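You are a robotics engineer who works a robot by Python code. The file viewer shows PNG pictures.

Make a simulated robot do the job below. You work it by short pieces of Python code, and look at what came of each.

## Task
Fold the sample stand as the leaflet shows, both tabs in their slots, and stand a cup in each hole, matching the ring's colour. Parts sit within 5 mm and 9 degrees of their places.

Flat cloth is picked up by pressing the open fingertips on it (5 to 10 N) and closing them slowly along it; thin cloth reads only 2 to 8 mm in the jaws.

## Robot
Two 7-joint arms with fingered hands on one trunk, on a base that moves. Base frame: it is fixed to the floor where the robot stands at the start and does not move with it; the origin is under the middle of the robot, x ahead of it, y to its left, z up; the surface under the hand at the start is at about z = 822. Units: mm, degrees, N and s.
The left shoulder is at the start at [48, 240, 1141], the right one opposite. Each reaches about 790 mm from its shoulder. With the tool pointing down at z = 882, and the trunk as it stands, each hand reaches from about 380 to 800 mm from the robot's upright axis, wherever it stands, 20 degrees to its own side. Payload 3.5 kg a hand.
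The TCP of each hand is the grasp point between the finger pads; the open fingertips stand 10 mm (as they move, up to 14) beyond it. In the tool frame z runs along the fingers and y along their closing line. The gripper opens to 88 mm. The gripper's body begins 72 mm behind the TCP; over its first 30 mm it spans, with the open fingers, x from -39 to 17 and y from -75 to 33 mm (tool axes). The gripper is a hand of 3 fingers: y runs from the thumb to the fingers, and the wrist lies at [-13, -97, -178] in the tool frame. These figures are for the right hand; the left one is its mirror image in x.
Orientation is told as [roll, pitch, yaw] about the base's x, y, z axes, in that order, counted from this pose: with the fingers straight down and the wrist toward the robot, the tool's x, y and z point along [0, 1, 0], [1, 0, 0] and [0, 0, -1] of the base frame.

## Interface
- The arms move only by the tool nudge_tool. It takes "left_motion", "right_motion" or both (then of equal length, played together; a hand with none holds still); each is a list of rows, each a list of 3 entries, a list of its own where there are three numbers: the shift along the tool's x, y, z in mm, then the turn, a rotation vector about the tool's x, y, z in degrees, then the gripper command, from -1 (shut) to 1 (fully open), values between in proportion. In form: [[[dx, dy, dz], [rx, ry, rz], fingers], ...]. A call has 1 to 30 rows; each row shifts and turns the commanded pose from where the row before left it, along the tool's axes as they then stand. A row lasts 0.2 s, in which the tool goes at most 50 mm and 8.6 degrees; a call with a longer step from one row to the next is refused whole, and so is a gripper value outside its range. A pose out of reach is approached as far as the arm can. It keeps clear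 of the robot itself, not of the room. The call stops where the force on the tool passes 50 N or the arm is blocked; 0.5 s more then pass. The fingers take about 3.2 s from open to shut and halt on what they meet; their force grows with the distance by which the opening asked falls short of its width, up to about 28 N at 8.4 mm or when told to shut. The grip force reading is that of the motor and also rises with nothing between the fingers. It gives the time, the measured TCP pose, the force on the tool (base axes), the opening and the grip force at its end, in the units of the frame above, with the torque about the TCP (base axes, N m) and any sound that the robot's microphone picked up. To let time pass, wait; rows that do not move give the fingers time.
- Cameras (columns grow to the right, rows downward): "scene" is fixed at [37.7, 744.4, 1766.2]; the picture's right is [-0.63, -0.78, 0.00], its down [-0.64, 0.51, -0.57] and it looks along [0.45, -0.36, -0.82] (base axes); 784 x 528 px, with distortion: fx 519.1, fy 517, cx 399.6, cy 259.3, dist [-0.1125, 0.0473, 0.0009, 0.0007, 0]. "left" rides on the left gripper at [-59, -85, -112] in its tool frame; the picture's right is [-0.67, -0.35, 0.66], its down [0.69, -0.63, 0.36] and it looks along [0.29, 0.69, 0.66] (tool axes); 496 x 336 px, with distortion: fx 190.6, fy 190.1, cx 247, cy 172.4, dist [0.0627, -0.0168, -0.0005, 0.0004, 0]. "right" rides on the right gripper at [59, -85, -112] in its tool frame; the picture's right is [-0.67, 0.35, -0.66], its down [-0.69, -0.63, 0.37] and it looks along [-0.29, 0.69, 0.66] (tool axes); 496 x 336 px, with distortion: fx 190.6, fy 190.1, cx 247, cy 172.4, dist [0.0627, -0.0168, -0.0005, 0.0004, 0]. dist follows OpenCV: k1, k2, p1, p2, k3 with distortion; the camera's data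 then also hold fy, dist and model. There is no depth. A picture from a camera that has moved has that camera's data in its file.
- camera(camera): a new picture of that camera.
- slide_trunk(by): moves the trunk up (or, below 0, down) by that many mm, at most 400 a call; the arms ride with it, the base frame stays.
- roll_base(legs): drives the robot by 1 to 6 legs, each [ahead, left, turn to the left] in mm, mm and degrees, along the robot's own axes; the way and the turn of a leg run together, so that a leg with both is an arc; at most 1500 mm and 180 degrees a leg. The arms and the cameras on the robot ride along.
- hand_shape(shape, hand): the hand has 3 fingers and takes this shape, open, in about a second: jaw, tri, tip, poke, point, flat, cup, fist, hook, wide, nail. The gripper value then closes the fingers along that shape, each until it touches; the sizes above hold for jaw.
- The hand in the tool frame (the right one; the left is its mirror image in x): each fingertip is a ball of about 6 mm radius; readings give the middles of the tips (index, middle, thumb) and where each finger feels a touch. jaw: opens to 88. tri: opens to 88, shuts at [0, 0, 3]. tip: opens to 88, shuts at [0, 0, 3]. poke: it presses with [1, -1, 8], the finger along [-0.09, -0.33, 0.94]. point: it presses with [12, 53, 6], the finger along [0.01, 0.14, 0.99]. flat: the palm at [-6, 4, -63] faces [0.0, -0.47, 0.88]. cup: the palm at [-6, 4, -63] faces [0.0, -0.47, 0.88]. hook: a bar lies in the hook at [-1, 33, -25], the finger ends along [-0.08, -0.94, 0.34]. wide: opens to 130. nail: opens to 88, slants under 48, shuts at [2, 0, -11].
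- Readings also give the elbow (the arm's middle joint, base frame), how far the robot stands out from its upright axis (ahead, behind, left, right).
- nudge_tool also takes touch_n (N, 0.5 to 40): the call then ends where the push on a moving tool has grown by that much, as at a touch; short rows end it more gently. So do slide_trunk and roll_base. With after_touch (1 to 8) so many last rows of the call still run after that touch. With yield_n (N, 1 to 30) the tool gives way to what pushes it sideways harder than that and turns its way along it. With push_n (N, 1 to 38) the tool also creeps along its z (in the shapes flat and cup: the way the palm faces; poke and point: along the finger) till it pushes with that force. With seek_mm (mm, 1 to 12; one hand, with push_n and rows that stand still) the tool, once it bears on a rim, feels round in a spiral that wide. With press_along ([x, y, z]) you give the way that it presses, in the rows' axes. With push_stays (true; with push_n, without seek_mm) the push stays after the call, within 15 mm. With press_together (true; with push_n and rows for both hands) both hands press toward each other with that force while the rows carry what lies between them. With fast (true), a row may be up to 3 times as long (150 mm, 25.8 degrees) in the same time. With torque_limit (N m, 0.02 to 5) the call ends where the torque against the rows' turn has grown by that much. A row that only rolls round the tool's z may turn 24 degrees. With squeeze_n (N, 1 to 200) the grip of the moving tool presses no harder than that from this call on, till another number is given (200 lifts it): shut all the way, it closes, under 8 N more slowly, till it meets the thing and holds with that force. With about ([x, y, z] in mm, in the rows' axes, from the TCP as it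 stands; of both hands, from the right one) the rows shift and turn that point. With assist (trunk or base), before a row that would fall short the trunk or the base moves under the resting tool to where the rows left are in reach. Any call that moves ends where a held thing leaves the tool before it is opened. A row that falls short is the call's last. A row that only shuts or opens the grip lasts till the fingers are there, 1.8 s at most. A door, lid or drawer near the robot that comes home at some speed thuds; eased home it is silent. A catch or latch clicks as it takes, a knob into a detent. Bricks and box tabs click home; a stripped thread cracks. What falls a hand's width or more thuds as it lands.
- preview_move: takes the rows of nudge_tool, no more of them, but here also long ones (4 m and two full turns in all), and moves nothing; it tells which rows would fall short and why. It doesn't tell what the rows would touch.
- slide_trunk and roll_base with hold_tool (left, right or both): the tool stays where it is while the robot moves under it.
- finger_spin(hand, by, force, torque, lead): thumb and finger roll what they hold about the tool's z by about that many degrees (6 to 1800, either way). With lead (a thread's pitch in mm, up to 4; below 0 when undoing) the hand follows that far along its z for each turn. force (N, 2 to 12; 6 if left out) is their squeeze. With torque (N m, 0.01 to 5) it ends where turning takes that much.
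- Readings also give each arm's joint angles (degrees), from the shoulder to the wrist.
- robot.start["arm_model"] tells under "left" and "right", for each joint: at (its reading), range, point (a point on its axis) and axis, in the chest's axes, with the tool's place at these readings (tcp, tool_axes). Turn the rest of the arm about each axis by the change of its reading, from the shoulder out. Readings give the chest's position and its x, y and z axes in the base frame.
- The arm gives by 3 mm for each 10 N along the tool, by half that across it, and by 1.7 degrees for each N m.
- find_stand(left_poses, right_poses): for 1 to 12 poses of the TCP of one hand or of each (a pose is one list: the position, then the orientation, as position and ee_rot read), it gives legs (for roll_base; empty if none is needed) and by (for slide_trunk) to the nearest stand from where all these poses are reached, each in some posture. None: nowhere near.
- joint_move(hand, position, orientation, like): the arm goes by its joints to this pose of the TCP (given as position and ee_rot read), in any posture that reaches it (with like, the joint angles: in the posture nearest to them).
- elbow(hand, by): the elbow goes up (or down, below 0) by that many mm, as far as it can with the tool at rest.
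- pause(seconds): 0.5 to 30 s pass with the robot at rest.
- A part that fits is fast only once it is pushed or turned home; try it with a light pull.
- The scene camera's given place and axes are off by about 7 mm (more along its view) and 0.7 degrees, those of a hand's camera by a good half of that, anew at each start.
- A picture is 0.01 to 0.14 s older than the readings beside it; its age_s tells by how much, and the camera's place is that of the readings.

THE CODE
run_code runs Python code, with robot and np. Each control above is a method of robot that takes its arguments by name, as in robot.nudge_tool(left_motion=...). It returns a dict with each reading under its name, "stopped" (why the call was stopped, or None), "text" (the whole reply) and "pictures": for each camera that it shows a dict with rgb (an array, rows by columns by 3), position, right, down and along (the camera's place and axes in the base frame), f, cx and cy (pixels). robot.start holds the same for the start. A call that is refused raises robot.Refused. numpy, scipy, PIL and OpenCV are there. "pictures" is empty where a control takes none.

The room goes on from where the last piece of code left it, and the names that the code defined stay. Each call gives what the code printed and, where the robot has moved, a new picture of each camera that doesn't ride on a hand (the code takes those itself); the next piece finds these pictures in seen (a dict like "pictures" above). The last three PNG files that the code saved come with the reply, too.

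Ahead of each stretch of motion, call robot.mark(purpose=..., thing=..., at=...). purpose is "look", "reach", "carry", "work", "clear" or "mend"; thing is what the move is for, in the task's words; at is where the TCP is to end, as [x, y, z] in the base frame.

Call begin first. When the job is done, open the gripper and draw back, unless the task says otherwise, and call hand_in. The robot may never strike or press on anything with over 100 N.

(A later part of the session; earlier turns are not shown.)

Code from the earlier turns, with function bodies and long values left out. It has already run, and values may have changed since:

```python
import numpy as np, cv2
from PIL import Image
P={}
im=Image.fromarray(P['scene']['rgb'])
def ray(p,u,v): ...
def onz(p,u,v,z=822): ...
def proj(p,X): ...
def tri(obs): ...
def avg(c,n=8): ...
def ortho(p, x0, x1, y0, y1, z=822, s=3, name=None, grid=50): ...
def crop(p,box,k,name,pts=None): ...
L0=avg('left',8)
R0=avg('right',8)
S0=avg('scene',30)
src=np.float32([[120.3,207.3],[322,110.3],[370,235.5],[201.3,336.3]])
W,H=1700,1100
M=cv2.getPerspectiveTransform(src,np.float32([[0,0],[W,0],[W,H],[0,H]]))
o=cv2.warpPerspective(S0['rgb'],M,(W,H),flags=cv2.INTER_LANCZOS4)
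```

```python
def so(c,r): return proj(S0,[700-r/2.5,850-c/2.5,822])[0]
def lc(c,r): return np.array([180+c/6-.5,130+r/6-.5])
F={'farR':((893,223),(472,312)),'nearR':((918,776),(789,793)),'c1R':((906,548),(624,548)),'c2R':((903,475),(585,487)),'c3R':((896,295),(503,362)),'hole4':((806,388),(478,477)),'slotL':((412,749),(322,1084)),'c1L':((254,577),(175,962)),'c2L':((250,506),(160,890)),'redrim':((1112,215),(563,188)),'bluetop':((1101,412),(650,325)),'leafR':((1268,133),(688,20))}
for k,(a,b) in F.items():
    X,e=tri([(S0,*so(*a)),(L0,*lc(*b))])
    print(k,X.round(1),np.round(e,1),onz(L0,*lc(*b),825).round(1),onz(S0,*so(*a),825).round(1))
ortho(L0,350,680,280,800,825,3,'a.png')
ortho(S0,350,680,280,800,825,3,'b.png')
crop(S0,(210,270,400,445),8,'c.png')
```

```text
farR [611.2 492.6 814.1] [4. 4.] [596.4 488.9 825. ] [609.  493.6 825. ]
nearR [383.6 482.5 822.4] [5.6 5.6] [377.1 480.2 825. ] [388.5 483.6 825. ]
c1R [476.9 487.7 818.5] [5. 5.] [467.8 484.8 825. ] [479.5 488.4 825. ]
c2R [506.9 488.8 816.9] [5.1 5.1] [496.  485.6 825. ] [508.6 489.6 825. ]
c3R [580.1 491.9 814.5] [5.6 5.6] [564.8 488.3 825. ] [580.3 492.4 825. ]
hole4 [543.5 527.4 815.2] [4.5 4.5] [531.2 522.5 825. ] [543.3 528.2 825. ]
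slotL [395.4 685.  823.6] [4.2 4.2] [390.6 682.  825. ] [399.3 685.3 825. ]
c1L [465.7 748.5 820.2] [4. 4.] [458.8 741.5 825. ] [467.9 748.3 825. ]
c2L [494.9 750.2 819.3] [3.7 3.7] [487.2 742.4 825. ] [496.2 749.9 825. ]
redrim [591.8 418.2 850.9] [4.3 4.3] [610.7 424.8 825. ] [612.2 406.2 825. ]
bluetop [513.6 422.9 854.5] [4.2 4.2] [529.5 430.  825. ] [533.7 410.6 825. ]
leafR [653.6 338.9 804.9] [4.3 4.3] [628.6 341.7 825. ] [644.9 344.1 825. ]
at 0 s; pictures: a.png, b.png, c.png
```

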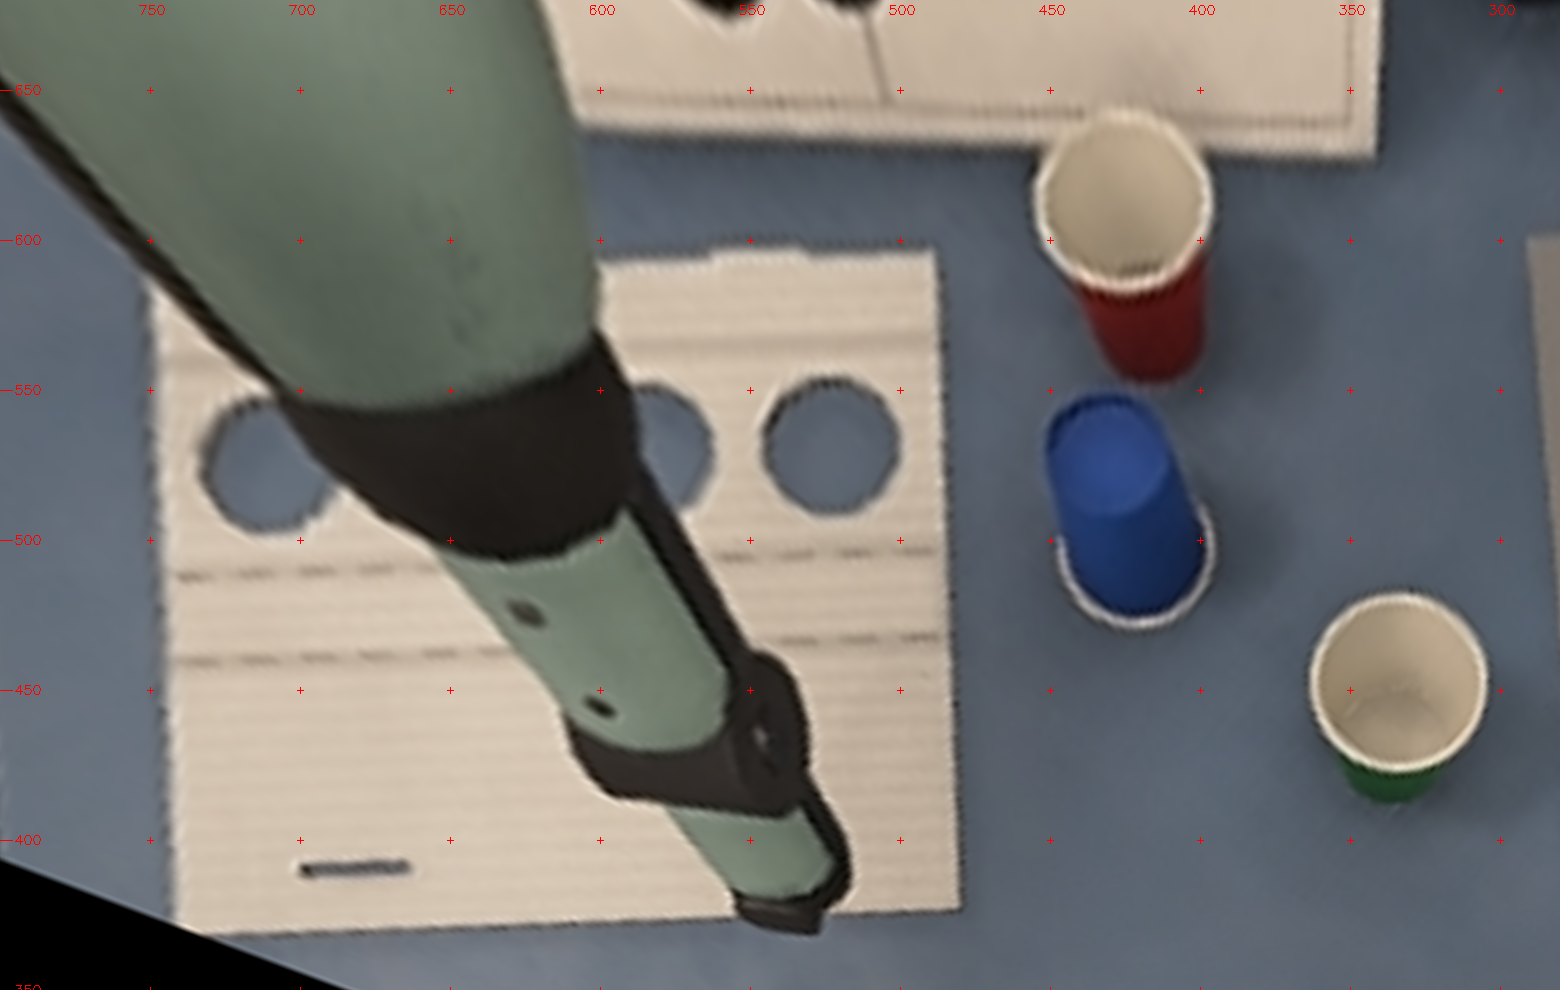

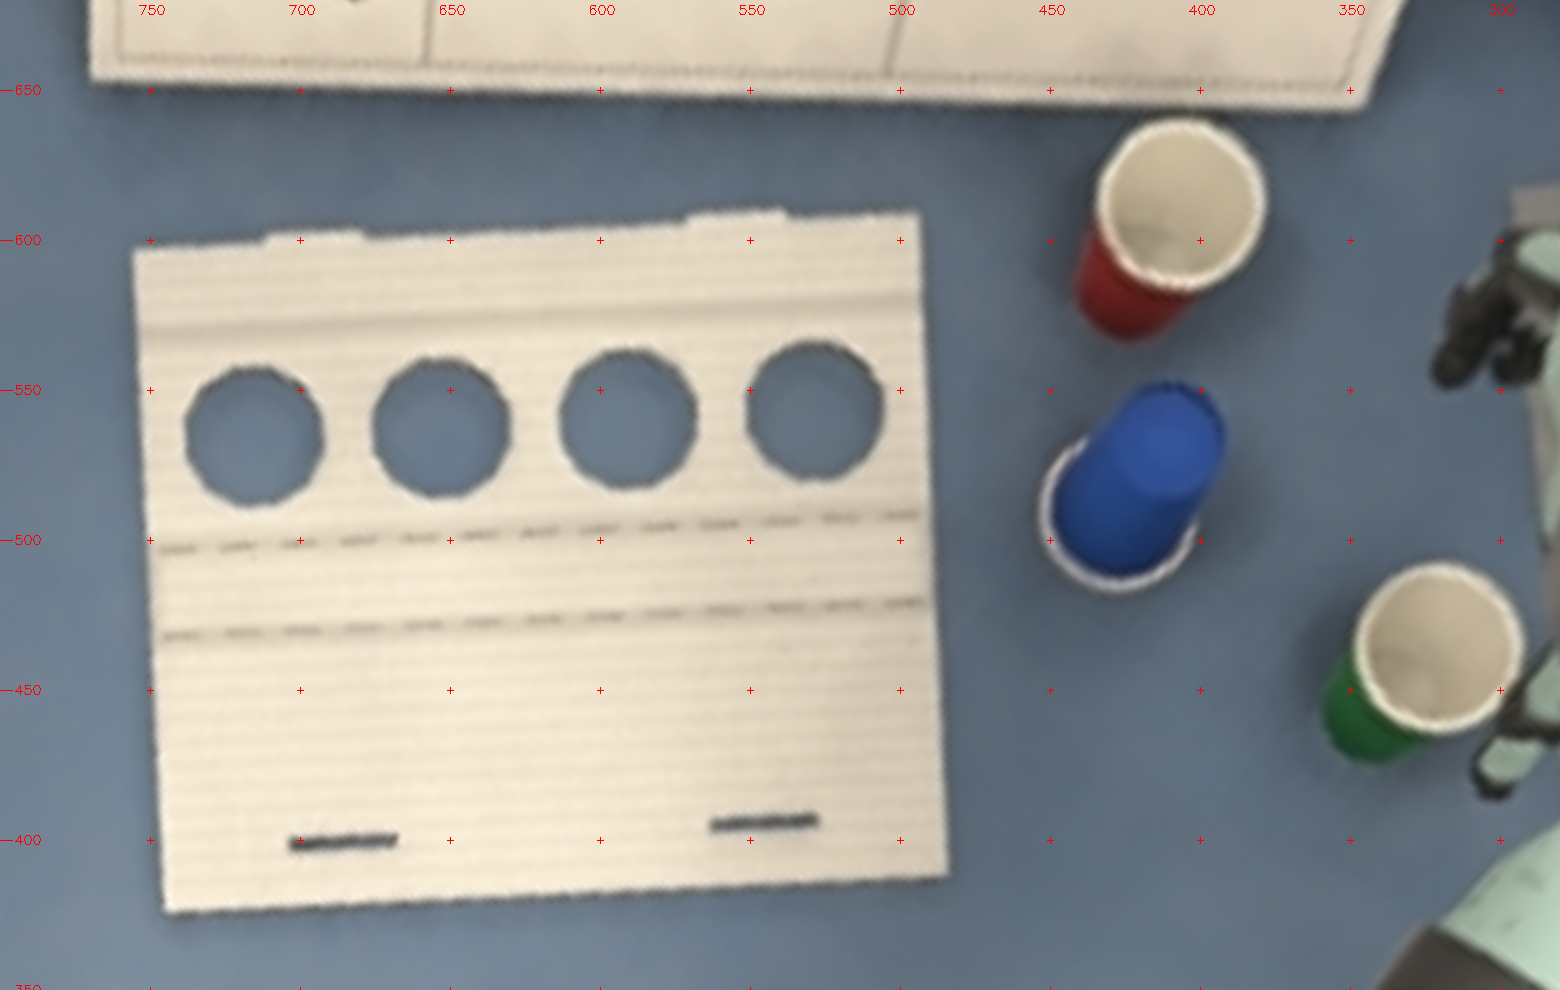

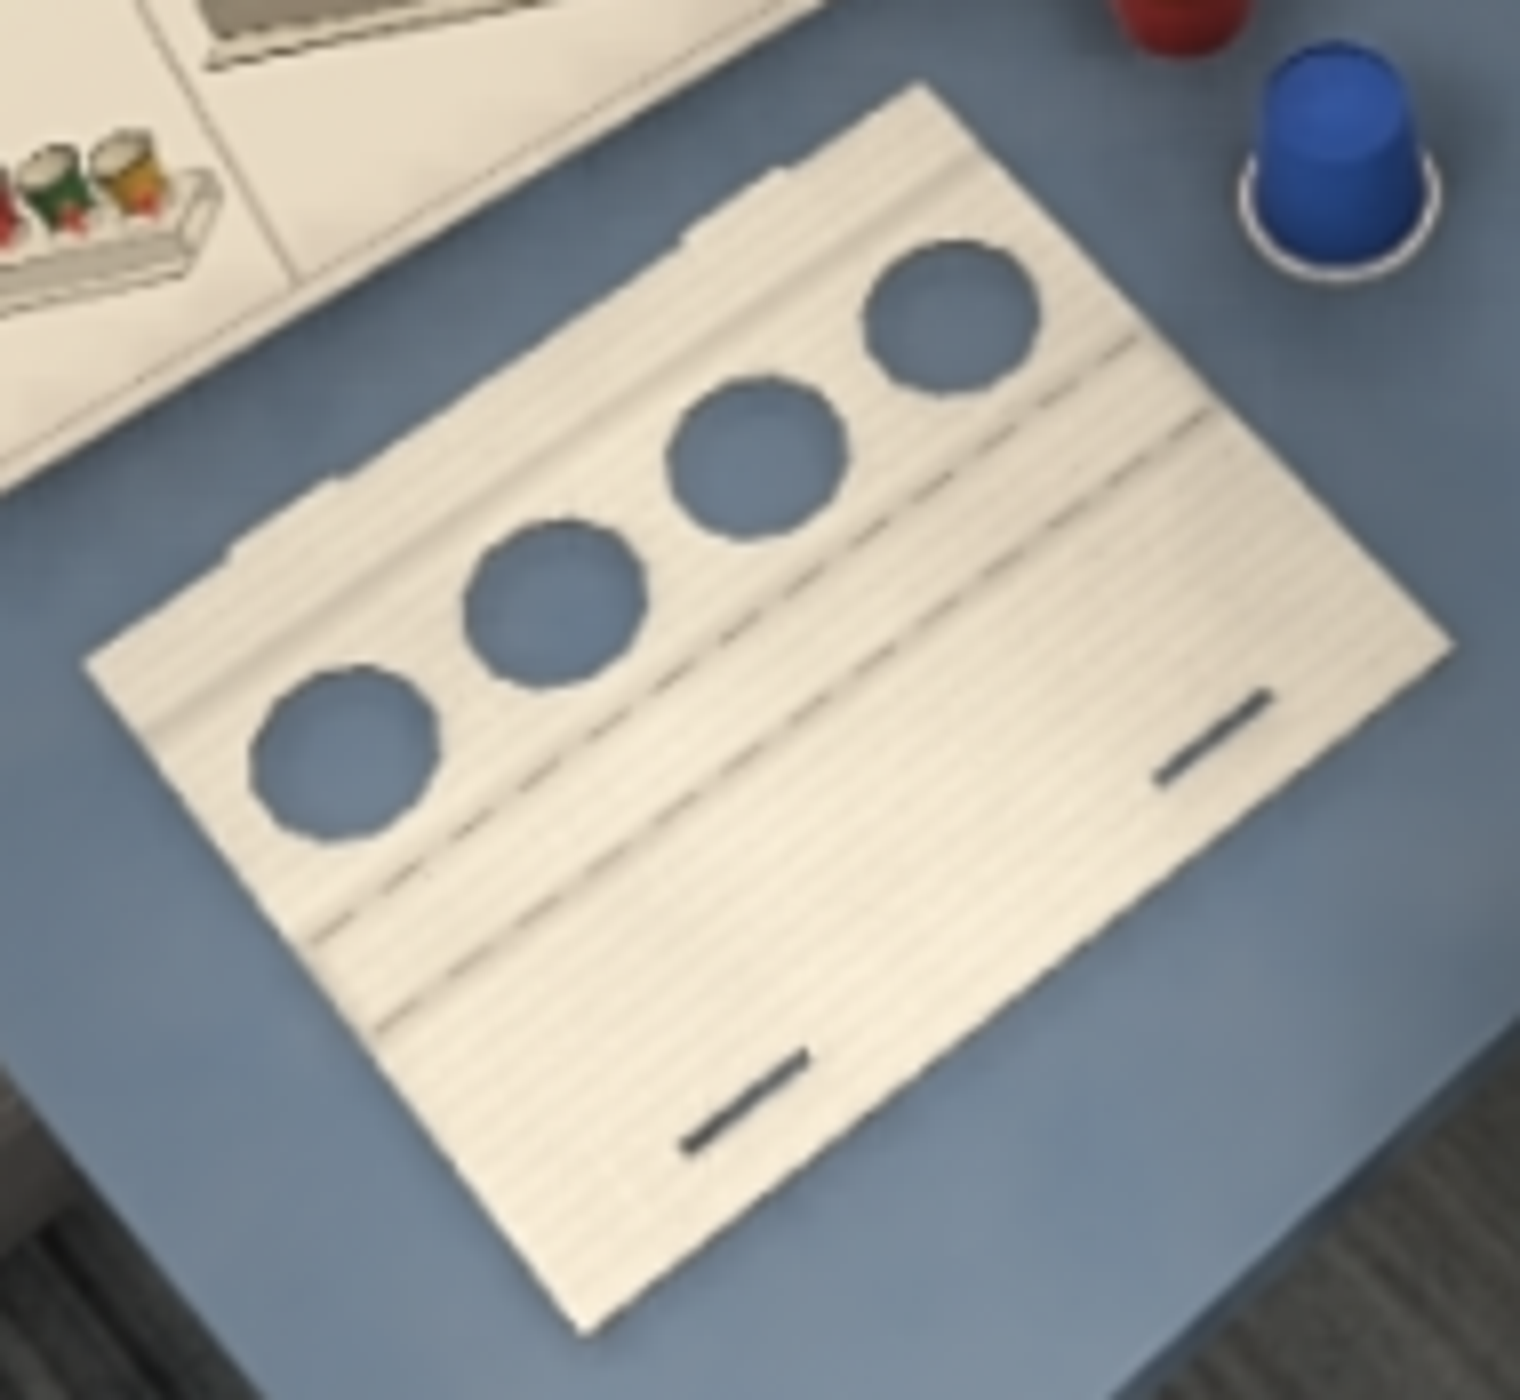

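```python
from scipy.spatial.transform import Rotation as Rot, Slerp
from scipy.optimize import least_squares
np.set_printoptions(suppress=True,precision=2,linewidth=160)
print('leaflet top right',tri([(S0,322,110.3),(L0,140+398/7-.5,20+75/7-.5)]))
print('yellow',onz(S0,330+870/6-.5,20+317/6-.5,862), 'purple',onz(S0,330+173/6-.5,20+760/6-.5,862))
for n,uv in dict(tFL=(290,499),tBL=(126,292),tBR=(507,46),tF=(440,361),tF2=(560,245)).items(): print(n,onz(S0,*uv))
Image.fromarray(S0['rgb']).resize((1568,1056),Image.BICUBIC).save('a.png')
ortho(S0,200,950,-450,900,822,1.2,'b.png',100)
ortho(R0,0,600,-300,500,200,1.5,'c.png',100)
print(robot.start['text'])
```

```text
leaflet top right (array([ 800.41,  335.86, 1081.77]), [np.float64(0.6729808336578885), np.float64(0.6729808336578595)])
yellow [ 912.34 -235.38  862.  ] purple [867.53 212.78 862.  ]
tFL [277.29 792.78 822.  ]
tBL [857.65 854.26 822.  ]
tBR [ 990.95 -462.3   822.  ]
tF [311.7  423.42 822.  ]
tF2 [353.37  21.79 822.  ]
t: 0.0
left_position: [366.0, 411.2, 1066.8]
left_ee_rot: [0.0, 0.0, 0.0]
left_force: [0.5, 0.1, -0.5]
left_ft_torque: [-0.03, 0.03, -0.04]
left_width: 87.5
left_gripper_force: 0.0
left_shape: jaw
left_fingertips: [[-5.2, 49.0, 2.2], [9.2, 50.2, 2.9], [0.1, -50.5, 1.1]]
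left_joint angles: [-13.9, 81.8, 48.7, 129.7, 113.8, -100.2, 61.6]
left_elbow: [34.2, 541.2, 1118.1]
right_position: [341.4, 24.5, 1065.2]
right_ee_rot: [-0.1, 0.1, 0.0]
right_force: [-0.3, 0.5, -0.4]
right_ft_torque: [0.0, 0.0, 0.01]
right_width: 87.6
right_gripper_force: 0.1
right_shape: jaw
right_fingertips: [[4.3, 48.6, 2.1], [-9.3, 50.6, 2.7], [-0.1, -50.0, 0.9]]
right_joint angles: [126.9, 37.3, -81.5, 129.1, -131.6, 106.9, -93.9]
right_elbow: [331.5, -249.1, 1328.1]
trunk travel left (down, up): [-222.0, 233.0]
robot x, y, heading: [0.2, 0.8, -0.3]
stands out: [429.0, 230.0, 609.0, 316.0]
chest position: [16.9, 1.6, 1143.8]
chest axes: [[0.9893, -0.0002, -0.1456], [0.0, 1.0, -0.0017], [0.1456, 0.0016, 0.9893]]
at 0 s; pictures: a.png, b.png, c.png
```

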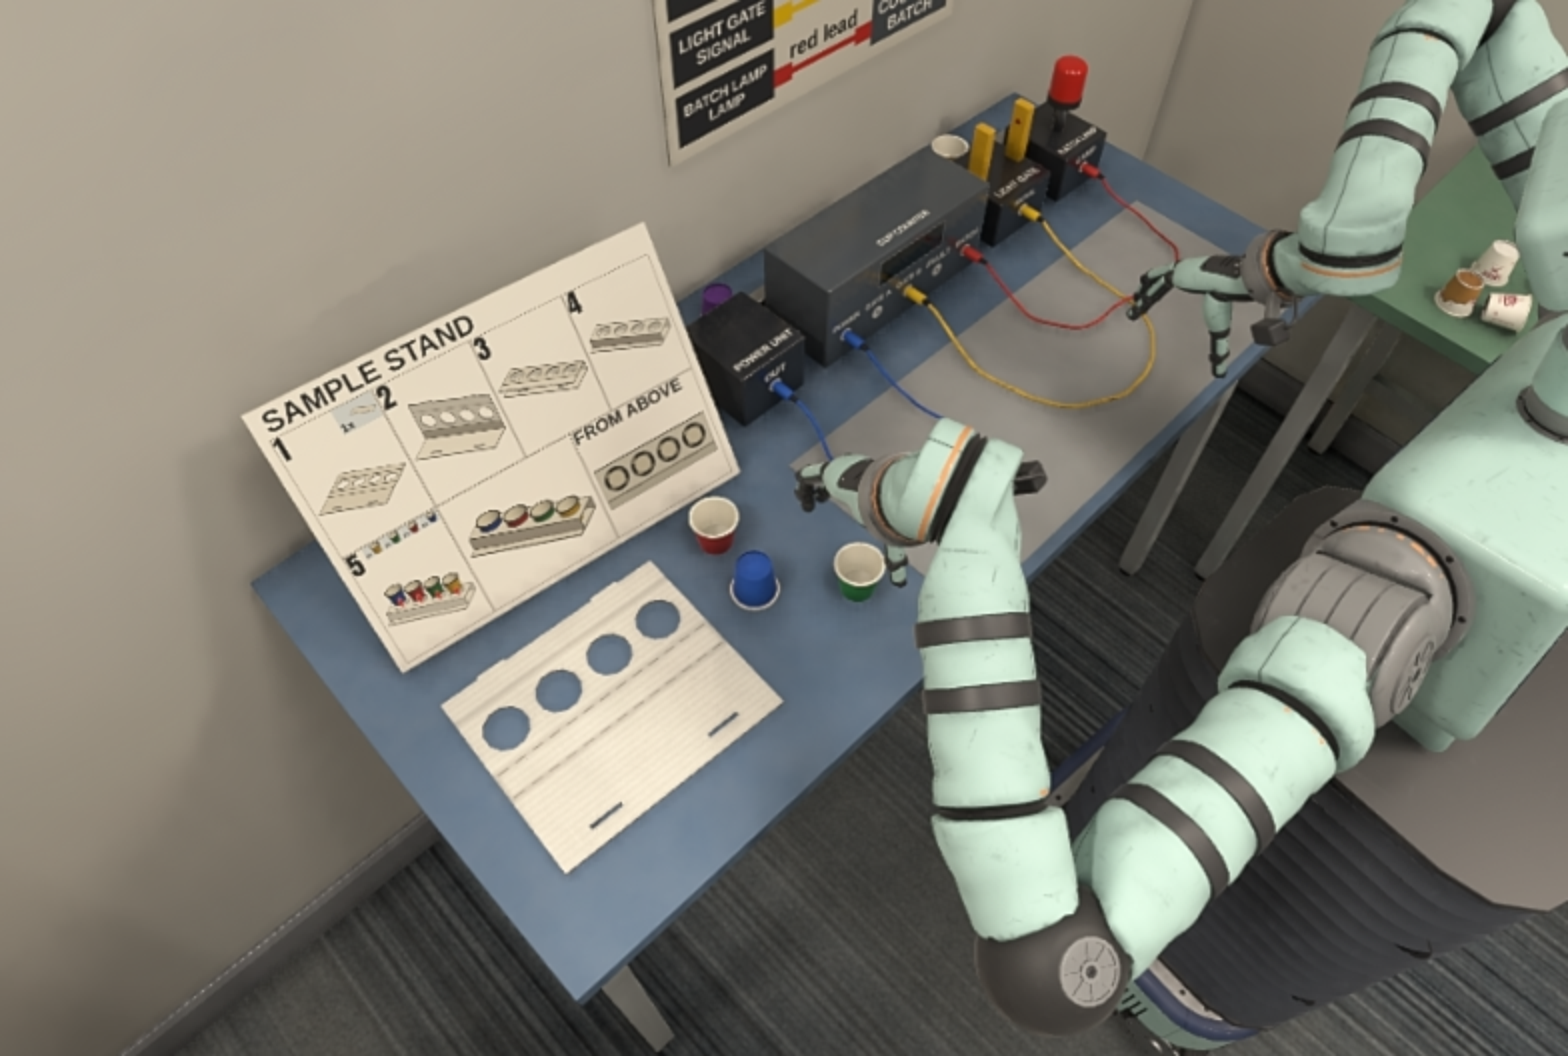

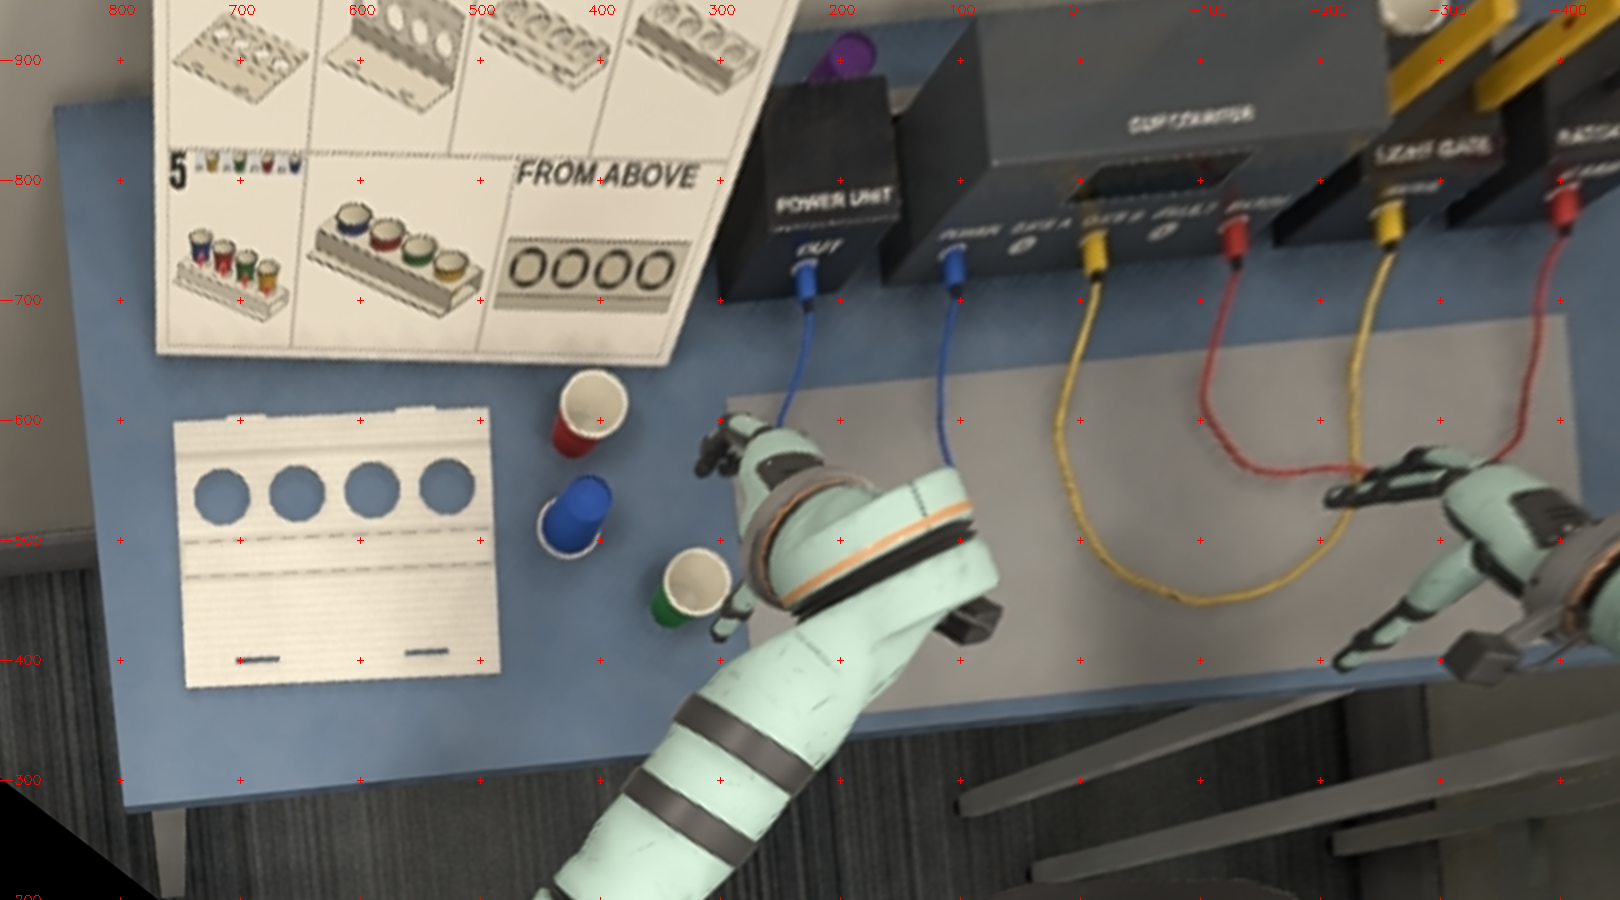

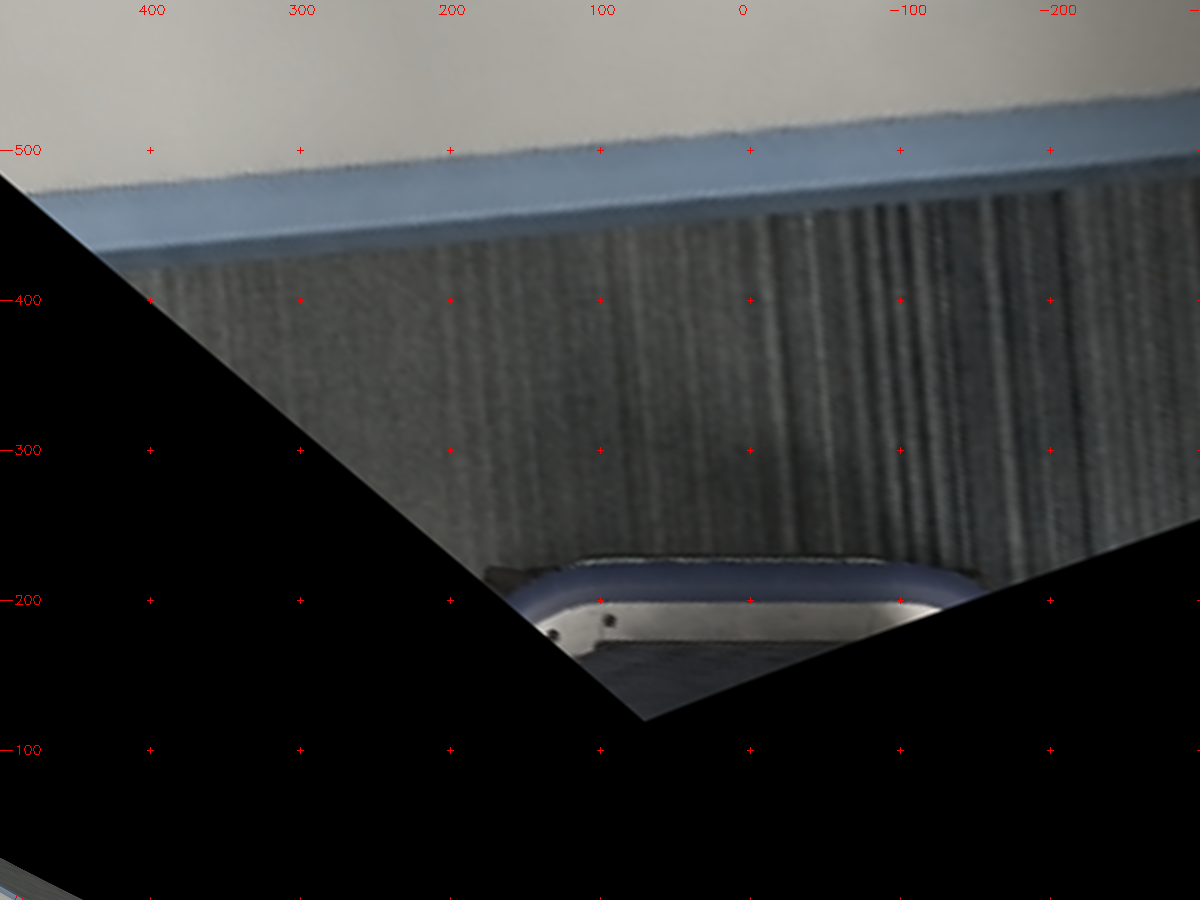

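```python
AM=robot.start['arm_model']
R_DOWN=np.array([[0,1,0],[1,0,0],[0,0,-1]],float).T
def e2R(e): return Rot.from_euler('xyz',e,degrees=True).as_matrix()@R_DOWN
def R2e(R): return Rot.from_matrix(R@R_DOWN.T).as_euler('xyz',degrees=True)
def rv(ax,deg):
    ax=np.array(ax,float); ax=ax/np.linalg.norm(ax); t=np.radians(deg)
    K=np.array([[0,-ax[2],ax[1]],[ax[2],0,-ax[0]],[-ax[1],ax[0],0]])
    return np.eye(3)+np.sin(t)*K+(1-np.cos(t))*K@K
AMn={h:{k:np.array(v,float) for k,v in AM[h].items()} for h in AM}
def fk(h,q):
    m=AMn[h]; R=np.eye(3); t=np.zeros(3); pts=[];axs=[]
    for i in range(7):
        pts.append(R@m['point'][i]+t); axs.append(R@m['axis'][i])
        Ri=rv(m['axis'][i],q[i]-m['at'][i]); ti=m['point'][i]-Ri@m['point'][i]
        t=R@ti+t; R=R@Ri
    return R@m['tcp']+t, R@m['tool_axes'].T, np.array(pts), np.array(axs)
def ik(h,p,R,q0,it=60,null=0.03):
    m=AMn[h]; q=np.array(q0,float); lo,hi=m['range'][:,0]+3,m['range'][:,1]-3
    for k in range(it):
        P_,R_,pts,axs=fk(h,q)
        e=np.r_[(p-P_)/200,Rot.from_matrix(R@R_.T).as_rotvec()]
        if np.abs(e).max()<2e-3 and k>3: break
        J=np.vstack([np.cross(axs,P_-pts).T/200,axs.T])
        Ji=J.T@np.linalg.inv(J@J.T+2e-3*np.eye(6))
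        s=(q-(lo+hi)/2)/((hi-lo)/2)
        dq=Ji@e+(np.eye(7)-Ji@J)@(-null*4*s**5)
        dq*=min(1,0.3/np.abs(dq).max())
        q=np.clip(q+np.degrees(dq),lo,hi)
    return q,np.linalg.norm(e[:3])*200,np.degrees(np.linalg.norm(e[3:]))
CH0=np.array(robot.start['chest position']); CA0=np.array(robot.start['chest axes']).T
def chest(x,y,hd,dz=0):
    Rz=rv([0,0,1],hd); return Rz@CH0+[x,y,dz],Rz@CA0
def track(h,poses,q0,ch,step=10,verbose=False):
    c,A=ch; q=np.array(q0,float); P_,R_,_,_=fk(h,q); p0,R0_=A@P_+c,A@R_
    out=[]
    for p1,R1 in poses:
        w=Rot.from_matrix(R1@R0_.T).as_rotvec(); n=int(max(np.degrees(np.linalg.norm(w))/step,np.linalg.norm(p1-p0)/50))+1
        worst=0
        for k in range(1,n+1):
            p=p0+(p1-p0)*k/n; R=Rot.from_rotvec(w*k/n).as_matrix()@R0_
            q,ep,er=ik(h,A.T@(p-c),A.T@R,q,25); worst=max(worst,ep,er)
        pts=fk(h,q)[2]@A.T+c
        out.append((q.copy(),worst,pts)); p0,R0_=p1,R1
        if verbose: print(q.round(0),round(worst,1),'elbow',pts[3].round(0),'w',pts[5].round(0),pts[6].round(0))
    return out
# blank frame (first guess)
BY=2.6; BO=np.array([465.,615.,823.5]); BR=rv([0,0,1],BY)
def B(u,v,w): return BO+BR@np.array([u,v,w],float)
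L1,L2,L3=29,71.5,28.5
def d_(a): return np.array([np.cos(np.radians(a)),0,np.sin(np.radians(a))])
def side_pose(a1,a2,a3,s=14,v=122,beta=10):
    p=L1*d_(a1)+L2*d_(a1+a2)+s*d_(a1+a2+a3)+[0,v,0]
    x=d_(a1+a2+a3); z=np.array([0,-1.,0]); y=np.cross(z,x)
    R=np.stack([x,y,z],1)@rv([0,1,0],beta)
    return BO+BR@p,BR@R
print(side_pose(90,90,90)[1])
qL0=robot.start['left_joint angles']; qR0=robot.start['right_joint angles']
for st in [(0,620,0),(0,750,0),(-20,800,-20),(30,900,-35)]:
    print(st)
    poses=[(B(65,125,60),e2R([0,0,-87])),(B(65,125,0),e2R([0,0,-87])),(B(0,125,65),rv([0,1,0],-55)@e2R([0,0,-87]))]+[side_pose(*a) for a in [(80,0,0),(90,45,0),(90,85,5),(90,85,50),(90,90,90)]]
    track('left',poses,qL0,chest(*st),verbose=True)
```

```text
[[-0.01  1.    0.04]
 [ 0.17  0.05 -0.98]
 [-0.98 -0.   -0.17]]
(0, 620, 0)
[ 57.  43. -38.  86. 115. -90. -20.] 0.0 elbow [ 302. 1007. 1018.] w [ 532.  840. 1061.] [ 534.  807. 1017.]
[ 52.  39. -38.  81. 109. -86. -28.] 0.0 elbow [290. 994. 987.] w [ 532.  840. 1001.] [534. 807. 957.]
[ 18.  43. -28. 131.  45. -55. -35.] 0.0 elbow [ 140. 1049.  917.] w [318. 837. 997.] [355. 804. 973.]
[ 68.  44. -85.  53. -42. 134. -75.] 0.0 elbow [ 325.  990. 1045.] w [563. 919. 901.] [534. 875. 915.]
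[ 62.  65. -75.  94. -50.  84. -84.] 0.0 elbow [ 267. 1080. 1083.] w [472. 915. 969.] [446. 870. 951.]
[ 50.  72. -71. 114. -66.  44. -91.] 0.0 elbow [ 219. 1112. 1076.] w [385. 911. 956.] [379. 867. 923.]
[  36.   73.  -66.  123. -118.   11.  -68.] 0.0 elbow [ 177. 1127. 1055.] w [315. 908. 930.] [335. 866. 902.]
[  11.   58.  -46.  115. -130.  -11.  -99.] 0.0 elbow [ 101. 1102.  962.] w [283. 906. 857.] [318. 865. 849.]
(0, 750, 0)
[ 66.  28. -46.  79. 105. -84. -12.] 0.0 elbow [ 340. 1050. 1020.] w [ 532.  840. 1061.] [ 534.  807. 1017.]
[ 61.  24. -46.  74. 100. -79. -19.] 0.0 elbow [ 326. 1040.  990.] w [ 532.  840. 1001.] [534. 807. 957.]
[ 39.  31. -52. 124.  26. -67.  -6.] 0.0 elbow [ 238. 1102.  919.] w [318. 837. 997.] [355. 804. 973.]
[ 71.  30. -83.  52. -30. 112. -61.] 0.0 elbow [ 345. 1053. 1031.] w [563. 919. 901.] [534. 875. 915.]
[ 69.  48. -79.  94. -46.  66. -69.] 0.0 elbow [ 321. 1140. 1063.] w [472. 915. 969.] [446. 870. 951.]
[ 70.  54. -89. 113. -77.  25. -59.] 0.0 elbow [ 310. 1161. 1076.] w [385. 911. 956.] [379. 867. 923.]
[  40.   49.  -65.  122. -161.   35.  -41.] 0.1 elbow [ 226. 1178.  967.] w [315. 908. 930.] [335. 866. 902.]
[   8.   27.  -40.  113. -150.   15. -113.] 0.1 elbow [  80. 1110.  862.] w [283. 906. 857.] [318. 865. 849.]
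(-20, 800, -20)
[ 54.  47. -38.  94. 101. -79.  -1.] 0.0 elbow [ 389. 1085. 1017.] w [ 532.  840. 1061.] [ 534.  807. 1017.]
[ 49.  43. -39.  89.  95. -74.  -8.] 0.0 elbow [ 373. 1079.  986.] w [ 532.  840. 1001.] [534. 807. 957.]
[ 31.  42. -46. 132.  19. -77.  10.] 0.0 elbow [ 306. 1116.  929.] w [318. 837. 997.] [355. 804. 973.]
[ 46.  48. -51.  73. -38.  95. -46.] 0.0 elbow [ 365. 1107.  990.] w [563. 919. 901.] [534. 875. 915.]
[ 42.  62. -51. 107. -59.  60. -55.] 0.0 elbow [ 349. 1168. 1026.] w [472. 915. 969.] [446. 870. 951.]
[  45.   67.  -67.  123. -108.   27.  -31.] 0.0 elbow [ 349. 1181. 1046.] w [385. 911. 956.] [379. 867. 923.]
[   2.   32.  -25.  129. -161.   56.  -75.] 5.1 elbow [ 165. 1147.  876.] w [315. 908. 930.] [334. 865. 902.]
[ -11.   15.  -20.  119. -148.   19. -131.] 8.2 elbow [  67. 1095.  854.] w [283. 906. 857.] [318. 865. 849.]
(30, 900, -35)
[ 47.  55. -38. 110.  88. -75.  21.] 0.0 elbow [ 491. 1122. 1019.] w [ 532.  840. 1061.] [ 534.  807. 1017.]
[ 41.  51. -39. 105.  81. -69.  15.] 0.0 elbow [ 474. 1121.  988.] w [ 532.  840. 1001.] [534. 807. 957.]
[  37.   39.  -58.  135.   18. -105.   37.] 0.0 elbow [ 438. 1090.  932.] w [318. 837. 997.] [355. 804. 973.]
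[  62.   67.  -90.   95. -129.  -75.  148.] 0.0 elbow [ 509. 1136. 1082.] w [563. 919. 901.] [534. 875. 915.]
[  81.   72. -110.  122. -137.  -25.   79.] 0.0 elbow [ 519. 1128. 1155.] w [472. 915. 968.] [446. 871. 950.]
[  35.   62.  -62.  133. -159.   38.   14.] 0.1 elbow [ 461. 1183. 1007.] w [385. 911. 956.] [379. 867. 923.]
[  16.   47.  -50.  141. -161.   73.  -24.] 116.4 elbow [ 382. 1193.  923.] w [316. 916. 961.] [302. 883. 919.]
[ 118.  -20. -144.  122. -161.  120.   81.] 193.5 elbow [ 278.  749. 1161.] w [211. 845. 899.] [261. 827. 884.]
at 0 s; pictures: none, as the robot has not moved
```

```python
ortho(S0,-500,900,0,1700,0,0.7,'a.png',200)
def holdR(yaw,lean): return BR@rv([0,1,0],-lean)@e2R([0,0,yaw])
for st in [(-40,600,2,0),(-40,540,2,0),(-40,600,2,-60)]:
    print(st)
    poses=[(B(65,125,60),e2R([0,0,-87])),(B(65,125,0),e2R([0,0,-87])),(B(0,125,65),rv([0,1,0],-55)@e2R([0,0,-87]))]+[side_pose(*a,beta=b) for a,b in [((75,0,0),0),((90,45,0),5),((90,85,5),15),((90,85,50),25),((90,90,90),25)]]
    track('left',poses,qL0,chest(*st),verbose=True)
    poses=[(B(-50,0,80),holdR(60,25)),(B(-50,0,10),holdR(60,25)),(B(-130,0,80),holdR(60,25)),(B(-8,0,40),holdR(50,0)),(B(-68,70,40),holdR(50,0)),(B(-68,-70,40),holdR(50,0))]
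    print()
    track('right',poses,qR0,chest(*st),verbose=True)
```

```text
(-40, 600, 2, 0)
[ 63.  37. -37.  70. 118. -95. -29.] 0.0 elbow [ 274.  962. 1028.] w [ 532.  840. 1061.] [ 534.  807. 1017.]
[ 58.  32. -36.  64. 112. -91. -37.] 0.0 elbow [265. 947. 999.] w [ 532.  840. 1001.] [534. 807. 957.]
[ 23.  40. -25. 122.  55. -54. -45.] 0.0 elbow [ 112. 1021.  917.] w [318. 837. 997.] [355. 804. 973.]
[  73.   45.  -56.   31.  161. -161.  -92.] 266.1 elbow [ 286.  980. 1084.] w [ 566. 1024. 1037.] [ 534. 1012.  993.]
[  37.   31.  -11.   83.  159. -137. -159.] 531.0 elbow [185. 973. 927.] w [461. 915. 980.] [437. 871. 959.]
[  26.    8.   12.   96.  143. -161. -169.] 17.1 elbow [132. 881. 864.] w [402. 910. 955.] [392. 864. 927.]
[  28.   -3.   23.  102.  139. -161. -169.] 78.1 elbow [134. 826. 862.] w [385. 914. 970.] [385. 863. 950.]
[  33.   -6.   38.   97.  156. -161. -169.] 151.4 elbow [153. 815. 872.] w [387. 962. 950.] [391. 907. 952.]

[  95.   48.  -99.  126. -161.   59. -130.] 46.4 elbow [ 326.  260. 1176.] w [ 306.  519. 1054.] [ 332.  544. 1012.]
[  90.   43. -105.  121. -161.   60. -124.] 78.0 elbow [ 332.  276. 1138.] w [299. 523. 994.] [319. 542. 946.]
[ 135.   20. -134.  141. -161.   76.  -74.] 98.0 elbow [ 290.  445. 1325.] w [ 210.  521. 1060.] [ 247.  521. 1019.]
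[ 102.   42. -108.  102. -130.   32. -133.] 37.6 elbow [ 337.  299. 1196.] w [ 408.  530. 1041.] [428. 556. 997.]
[ 102.   32. -104.  107. -144.   46. -120.] 0.0 elbow [ 345.  348. 1185.] w [ 345.  597. 1041.] [365. 623. 997.]
[  98.   57. -108.  121. -146.   37. -128.] 0.0 elbow [ 305.  220. 1196.] w [ 351.  457. 1041.] [372. 484. 997.]
(-40, 540, 2, 0)
[ 60.  42. -33.  68. 122. -99. -33.] 0.0 elbow [ 260.  928. 1029.] w [ 532.  840. 1061.] [ 534.  807. 1017.]
[ 56.  37. -32.  62. 116. -96. -41.] 0.0 elbow [ 254.  912. 1001.] w [ 532.  840. 1001.] [534. 807. 957.]
[ 17.  42. -14. 120.  70. -54. -61.] 0.0 elbow [ 79. 975. 917.] w [318. 837. 997.] [355. 804. 973.]
[ 139.   37. -144.   36.  161. -161.  -86.] 494.6 elbow [ 259.  804. 1358.] w [ 534.  784. 1438.] [ 518.  831. 1416.]
[ 167.   27.  -11.    5.   89.  -63. -169.] 923.4 elbow [  99.  731. 1464.] w [ 206.  701. 1729.] [ 238.  660. 1748.]
[ -63.  -20. -144.    5. -161.  154. -169.] 1041.5 elbow [-237.  608. 1047.] w [-456.  468.  924.] [-471.  509.  958.]
[   7.  -20. -144.    5. -161.  157. -169.] 1061.5 elbow [-24. 662. 863.] w [-29. 565. 593.] [-53. 613. 601.]
[  58.  -20. -142.    5. -143.  161. -169.] 1062.4 elbow [181. 639. 929.] w [357. 517. 737.] [328. 561. 723.]

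[ 108.   34. -109.  118. -161.   58. -114.] 41.7 elbow [ 341.  287. 1219.] w [ 306.  519. 1052.] [ 334.  542. 1011.]
[ 112.   22. -124.  113. -161.   59.  -93.] 73.5 elbow [ 340.  349. 1213.] w [294. 522. 987.] [323. 534. 942.]
[ 143.    7. -132.  133. -161.   69.  -62.] 81.0 elbow [ 252.  455. 1332.] w [ 212.  511. 1053.] [ 251.  519. 1015.]
[ 108.   30. -113.   94. -127.   29. -125.] 27.9 elbow [ 343.  307. 1211.] w [ 408.  530. 1041.] [428. 556. 997.]
[ 109.   20. -107.   97. -138.   41. -114.] 0.0 elbow [ 340.  358. 1201.] w [ 345.  597. 1041.] [365. 623. 997.]
[ 103.   45. -110.  116. -148.   39. -118.] 0.0 elbow [ 331.  222. 1205.] w [ 351.  457. 1041.] [372. 484. 997.]
(-40, 600, 2, -60)
[ 68.  40. -37.  73. 123. -99. -22.] 0.0 elbow [283. 970. 999.] w [ 532.  840. 1061.] [ 534.  807. 1017.]
[ 62.  36. -36.  70. 117. -95. -28.] 0.0 elbow [274. 961. 965.] w [ 532.  840. 1001.] [534. 807. 957.]
[ 30.  44. -23. 127.  61. -62. -35.] 0.0 elbow [ 142. 1034.  884.] w [318. 837. 997.] [355. 804. 973.]
[ 105.   55. -104.   36.  161. -161.  -90.] 387.8 elbow [ 284.  982. 1166.] w [ 569. 1020. 1173.] [ 542. 1043. 1131.]
[  41.   36.  -12.   89.  161. -133. -154.] 545.8 elbow [199. 992. 892.] w [461. 916. 980.] [438. 871. 957.]
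[  29.   15.    8.  103.  148. -161. -169.] 5.4 elbow [148. 911. 817.] w [400. 909. 956.] [391. 866. 923.]
[  29.    2.   18.  112.  143. -161. -169.] 60.1 elbow [142. 849. 805.] w [370. 906. 971.] [371. 857. 945.]
[  32.   -8.   35.  112.  154. -161. -169.] 129.5 elbow [149. 804. 811.] w [356. 943. 953.] [362. 889. 949.]

[ 103.   52.  -96.  128. -161.   57. -134.] 14.2 elbow [ 317.  252. 1158.] w [ 310.  518. 1049.] [ 340.  546. 1014.]
[  93.   48.  -98.  125. -161.   60. -132.] 50.2 elbow [ 326.  258. 1102.] w [305. 519. 985.] [330. 544. 942.]
[ 116.   47. -108.  141. -161.   71. -115.] 54.2 elbow [ 315.  294. 1213.] w [ 239.  520. 1053.] [ 269.  540. 1011.]
[ 108.   46. -104.  105. -119.   36. -142.] 2.4 elbow [ 327.  287. 1172.] w [ 408.  530. 1041.] [428. 556. 997.]
[ 111.   36. -103.  111. -133.   45. -123.] 0.0 elbow [ 336.  344. 1176.] w [ 345.  597. 1041.] [365. 623. 997.]
[ 109.   61. -110.  124. -132.   35. -132.] 0.0 elbow [ 291.  218. 1189.] w [ 351.  457. 1041.] [372. 484. 997.]
at 0 s; pictures: a.png
```

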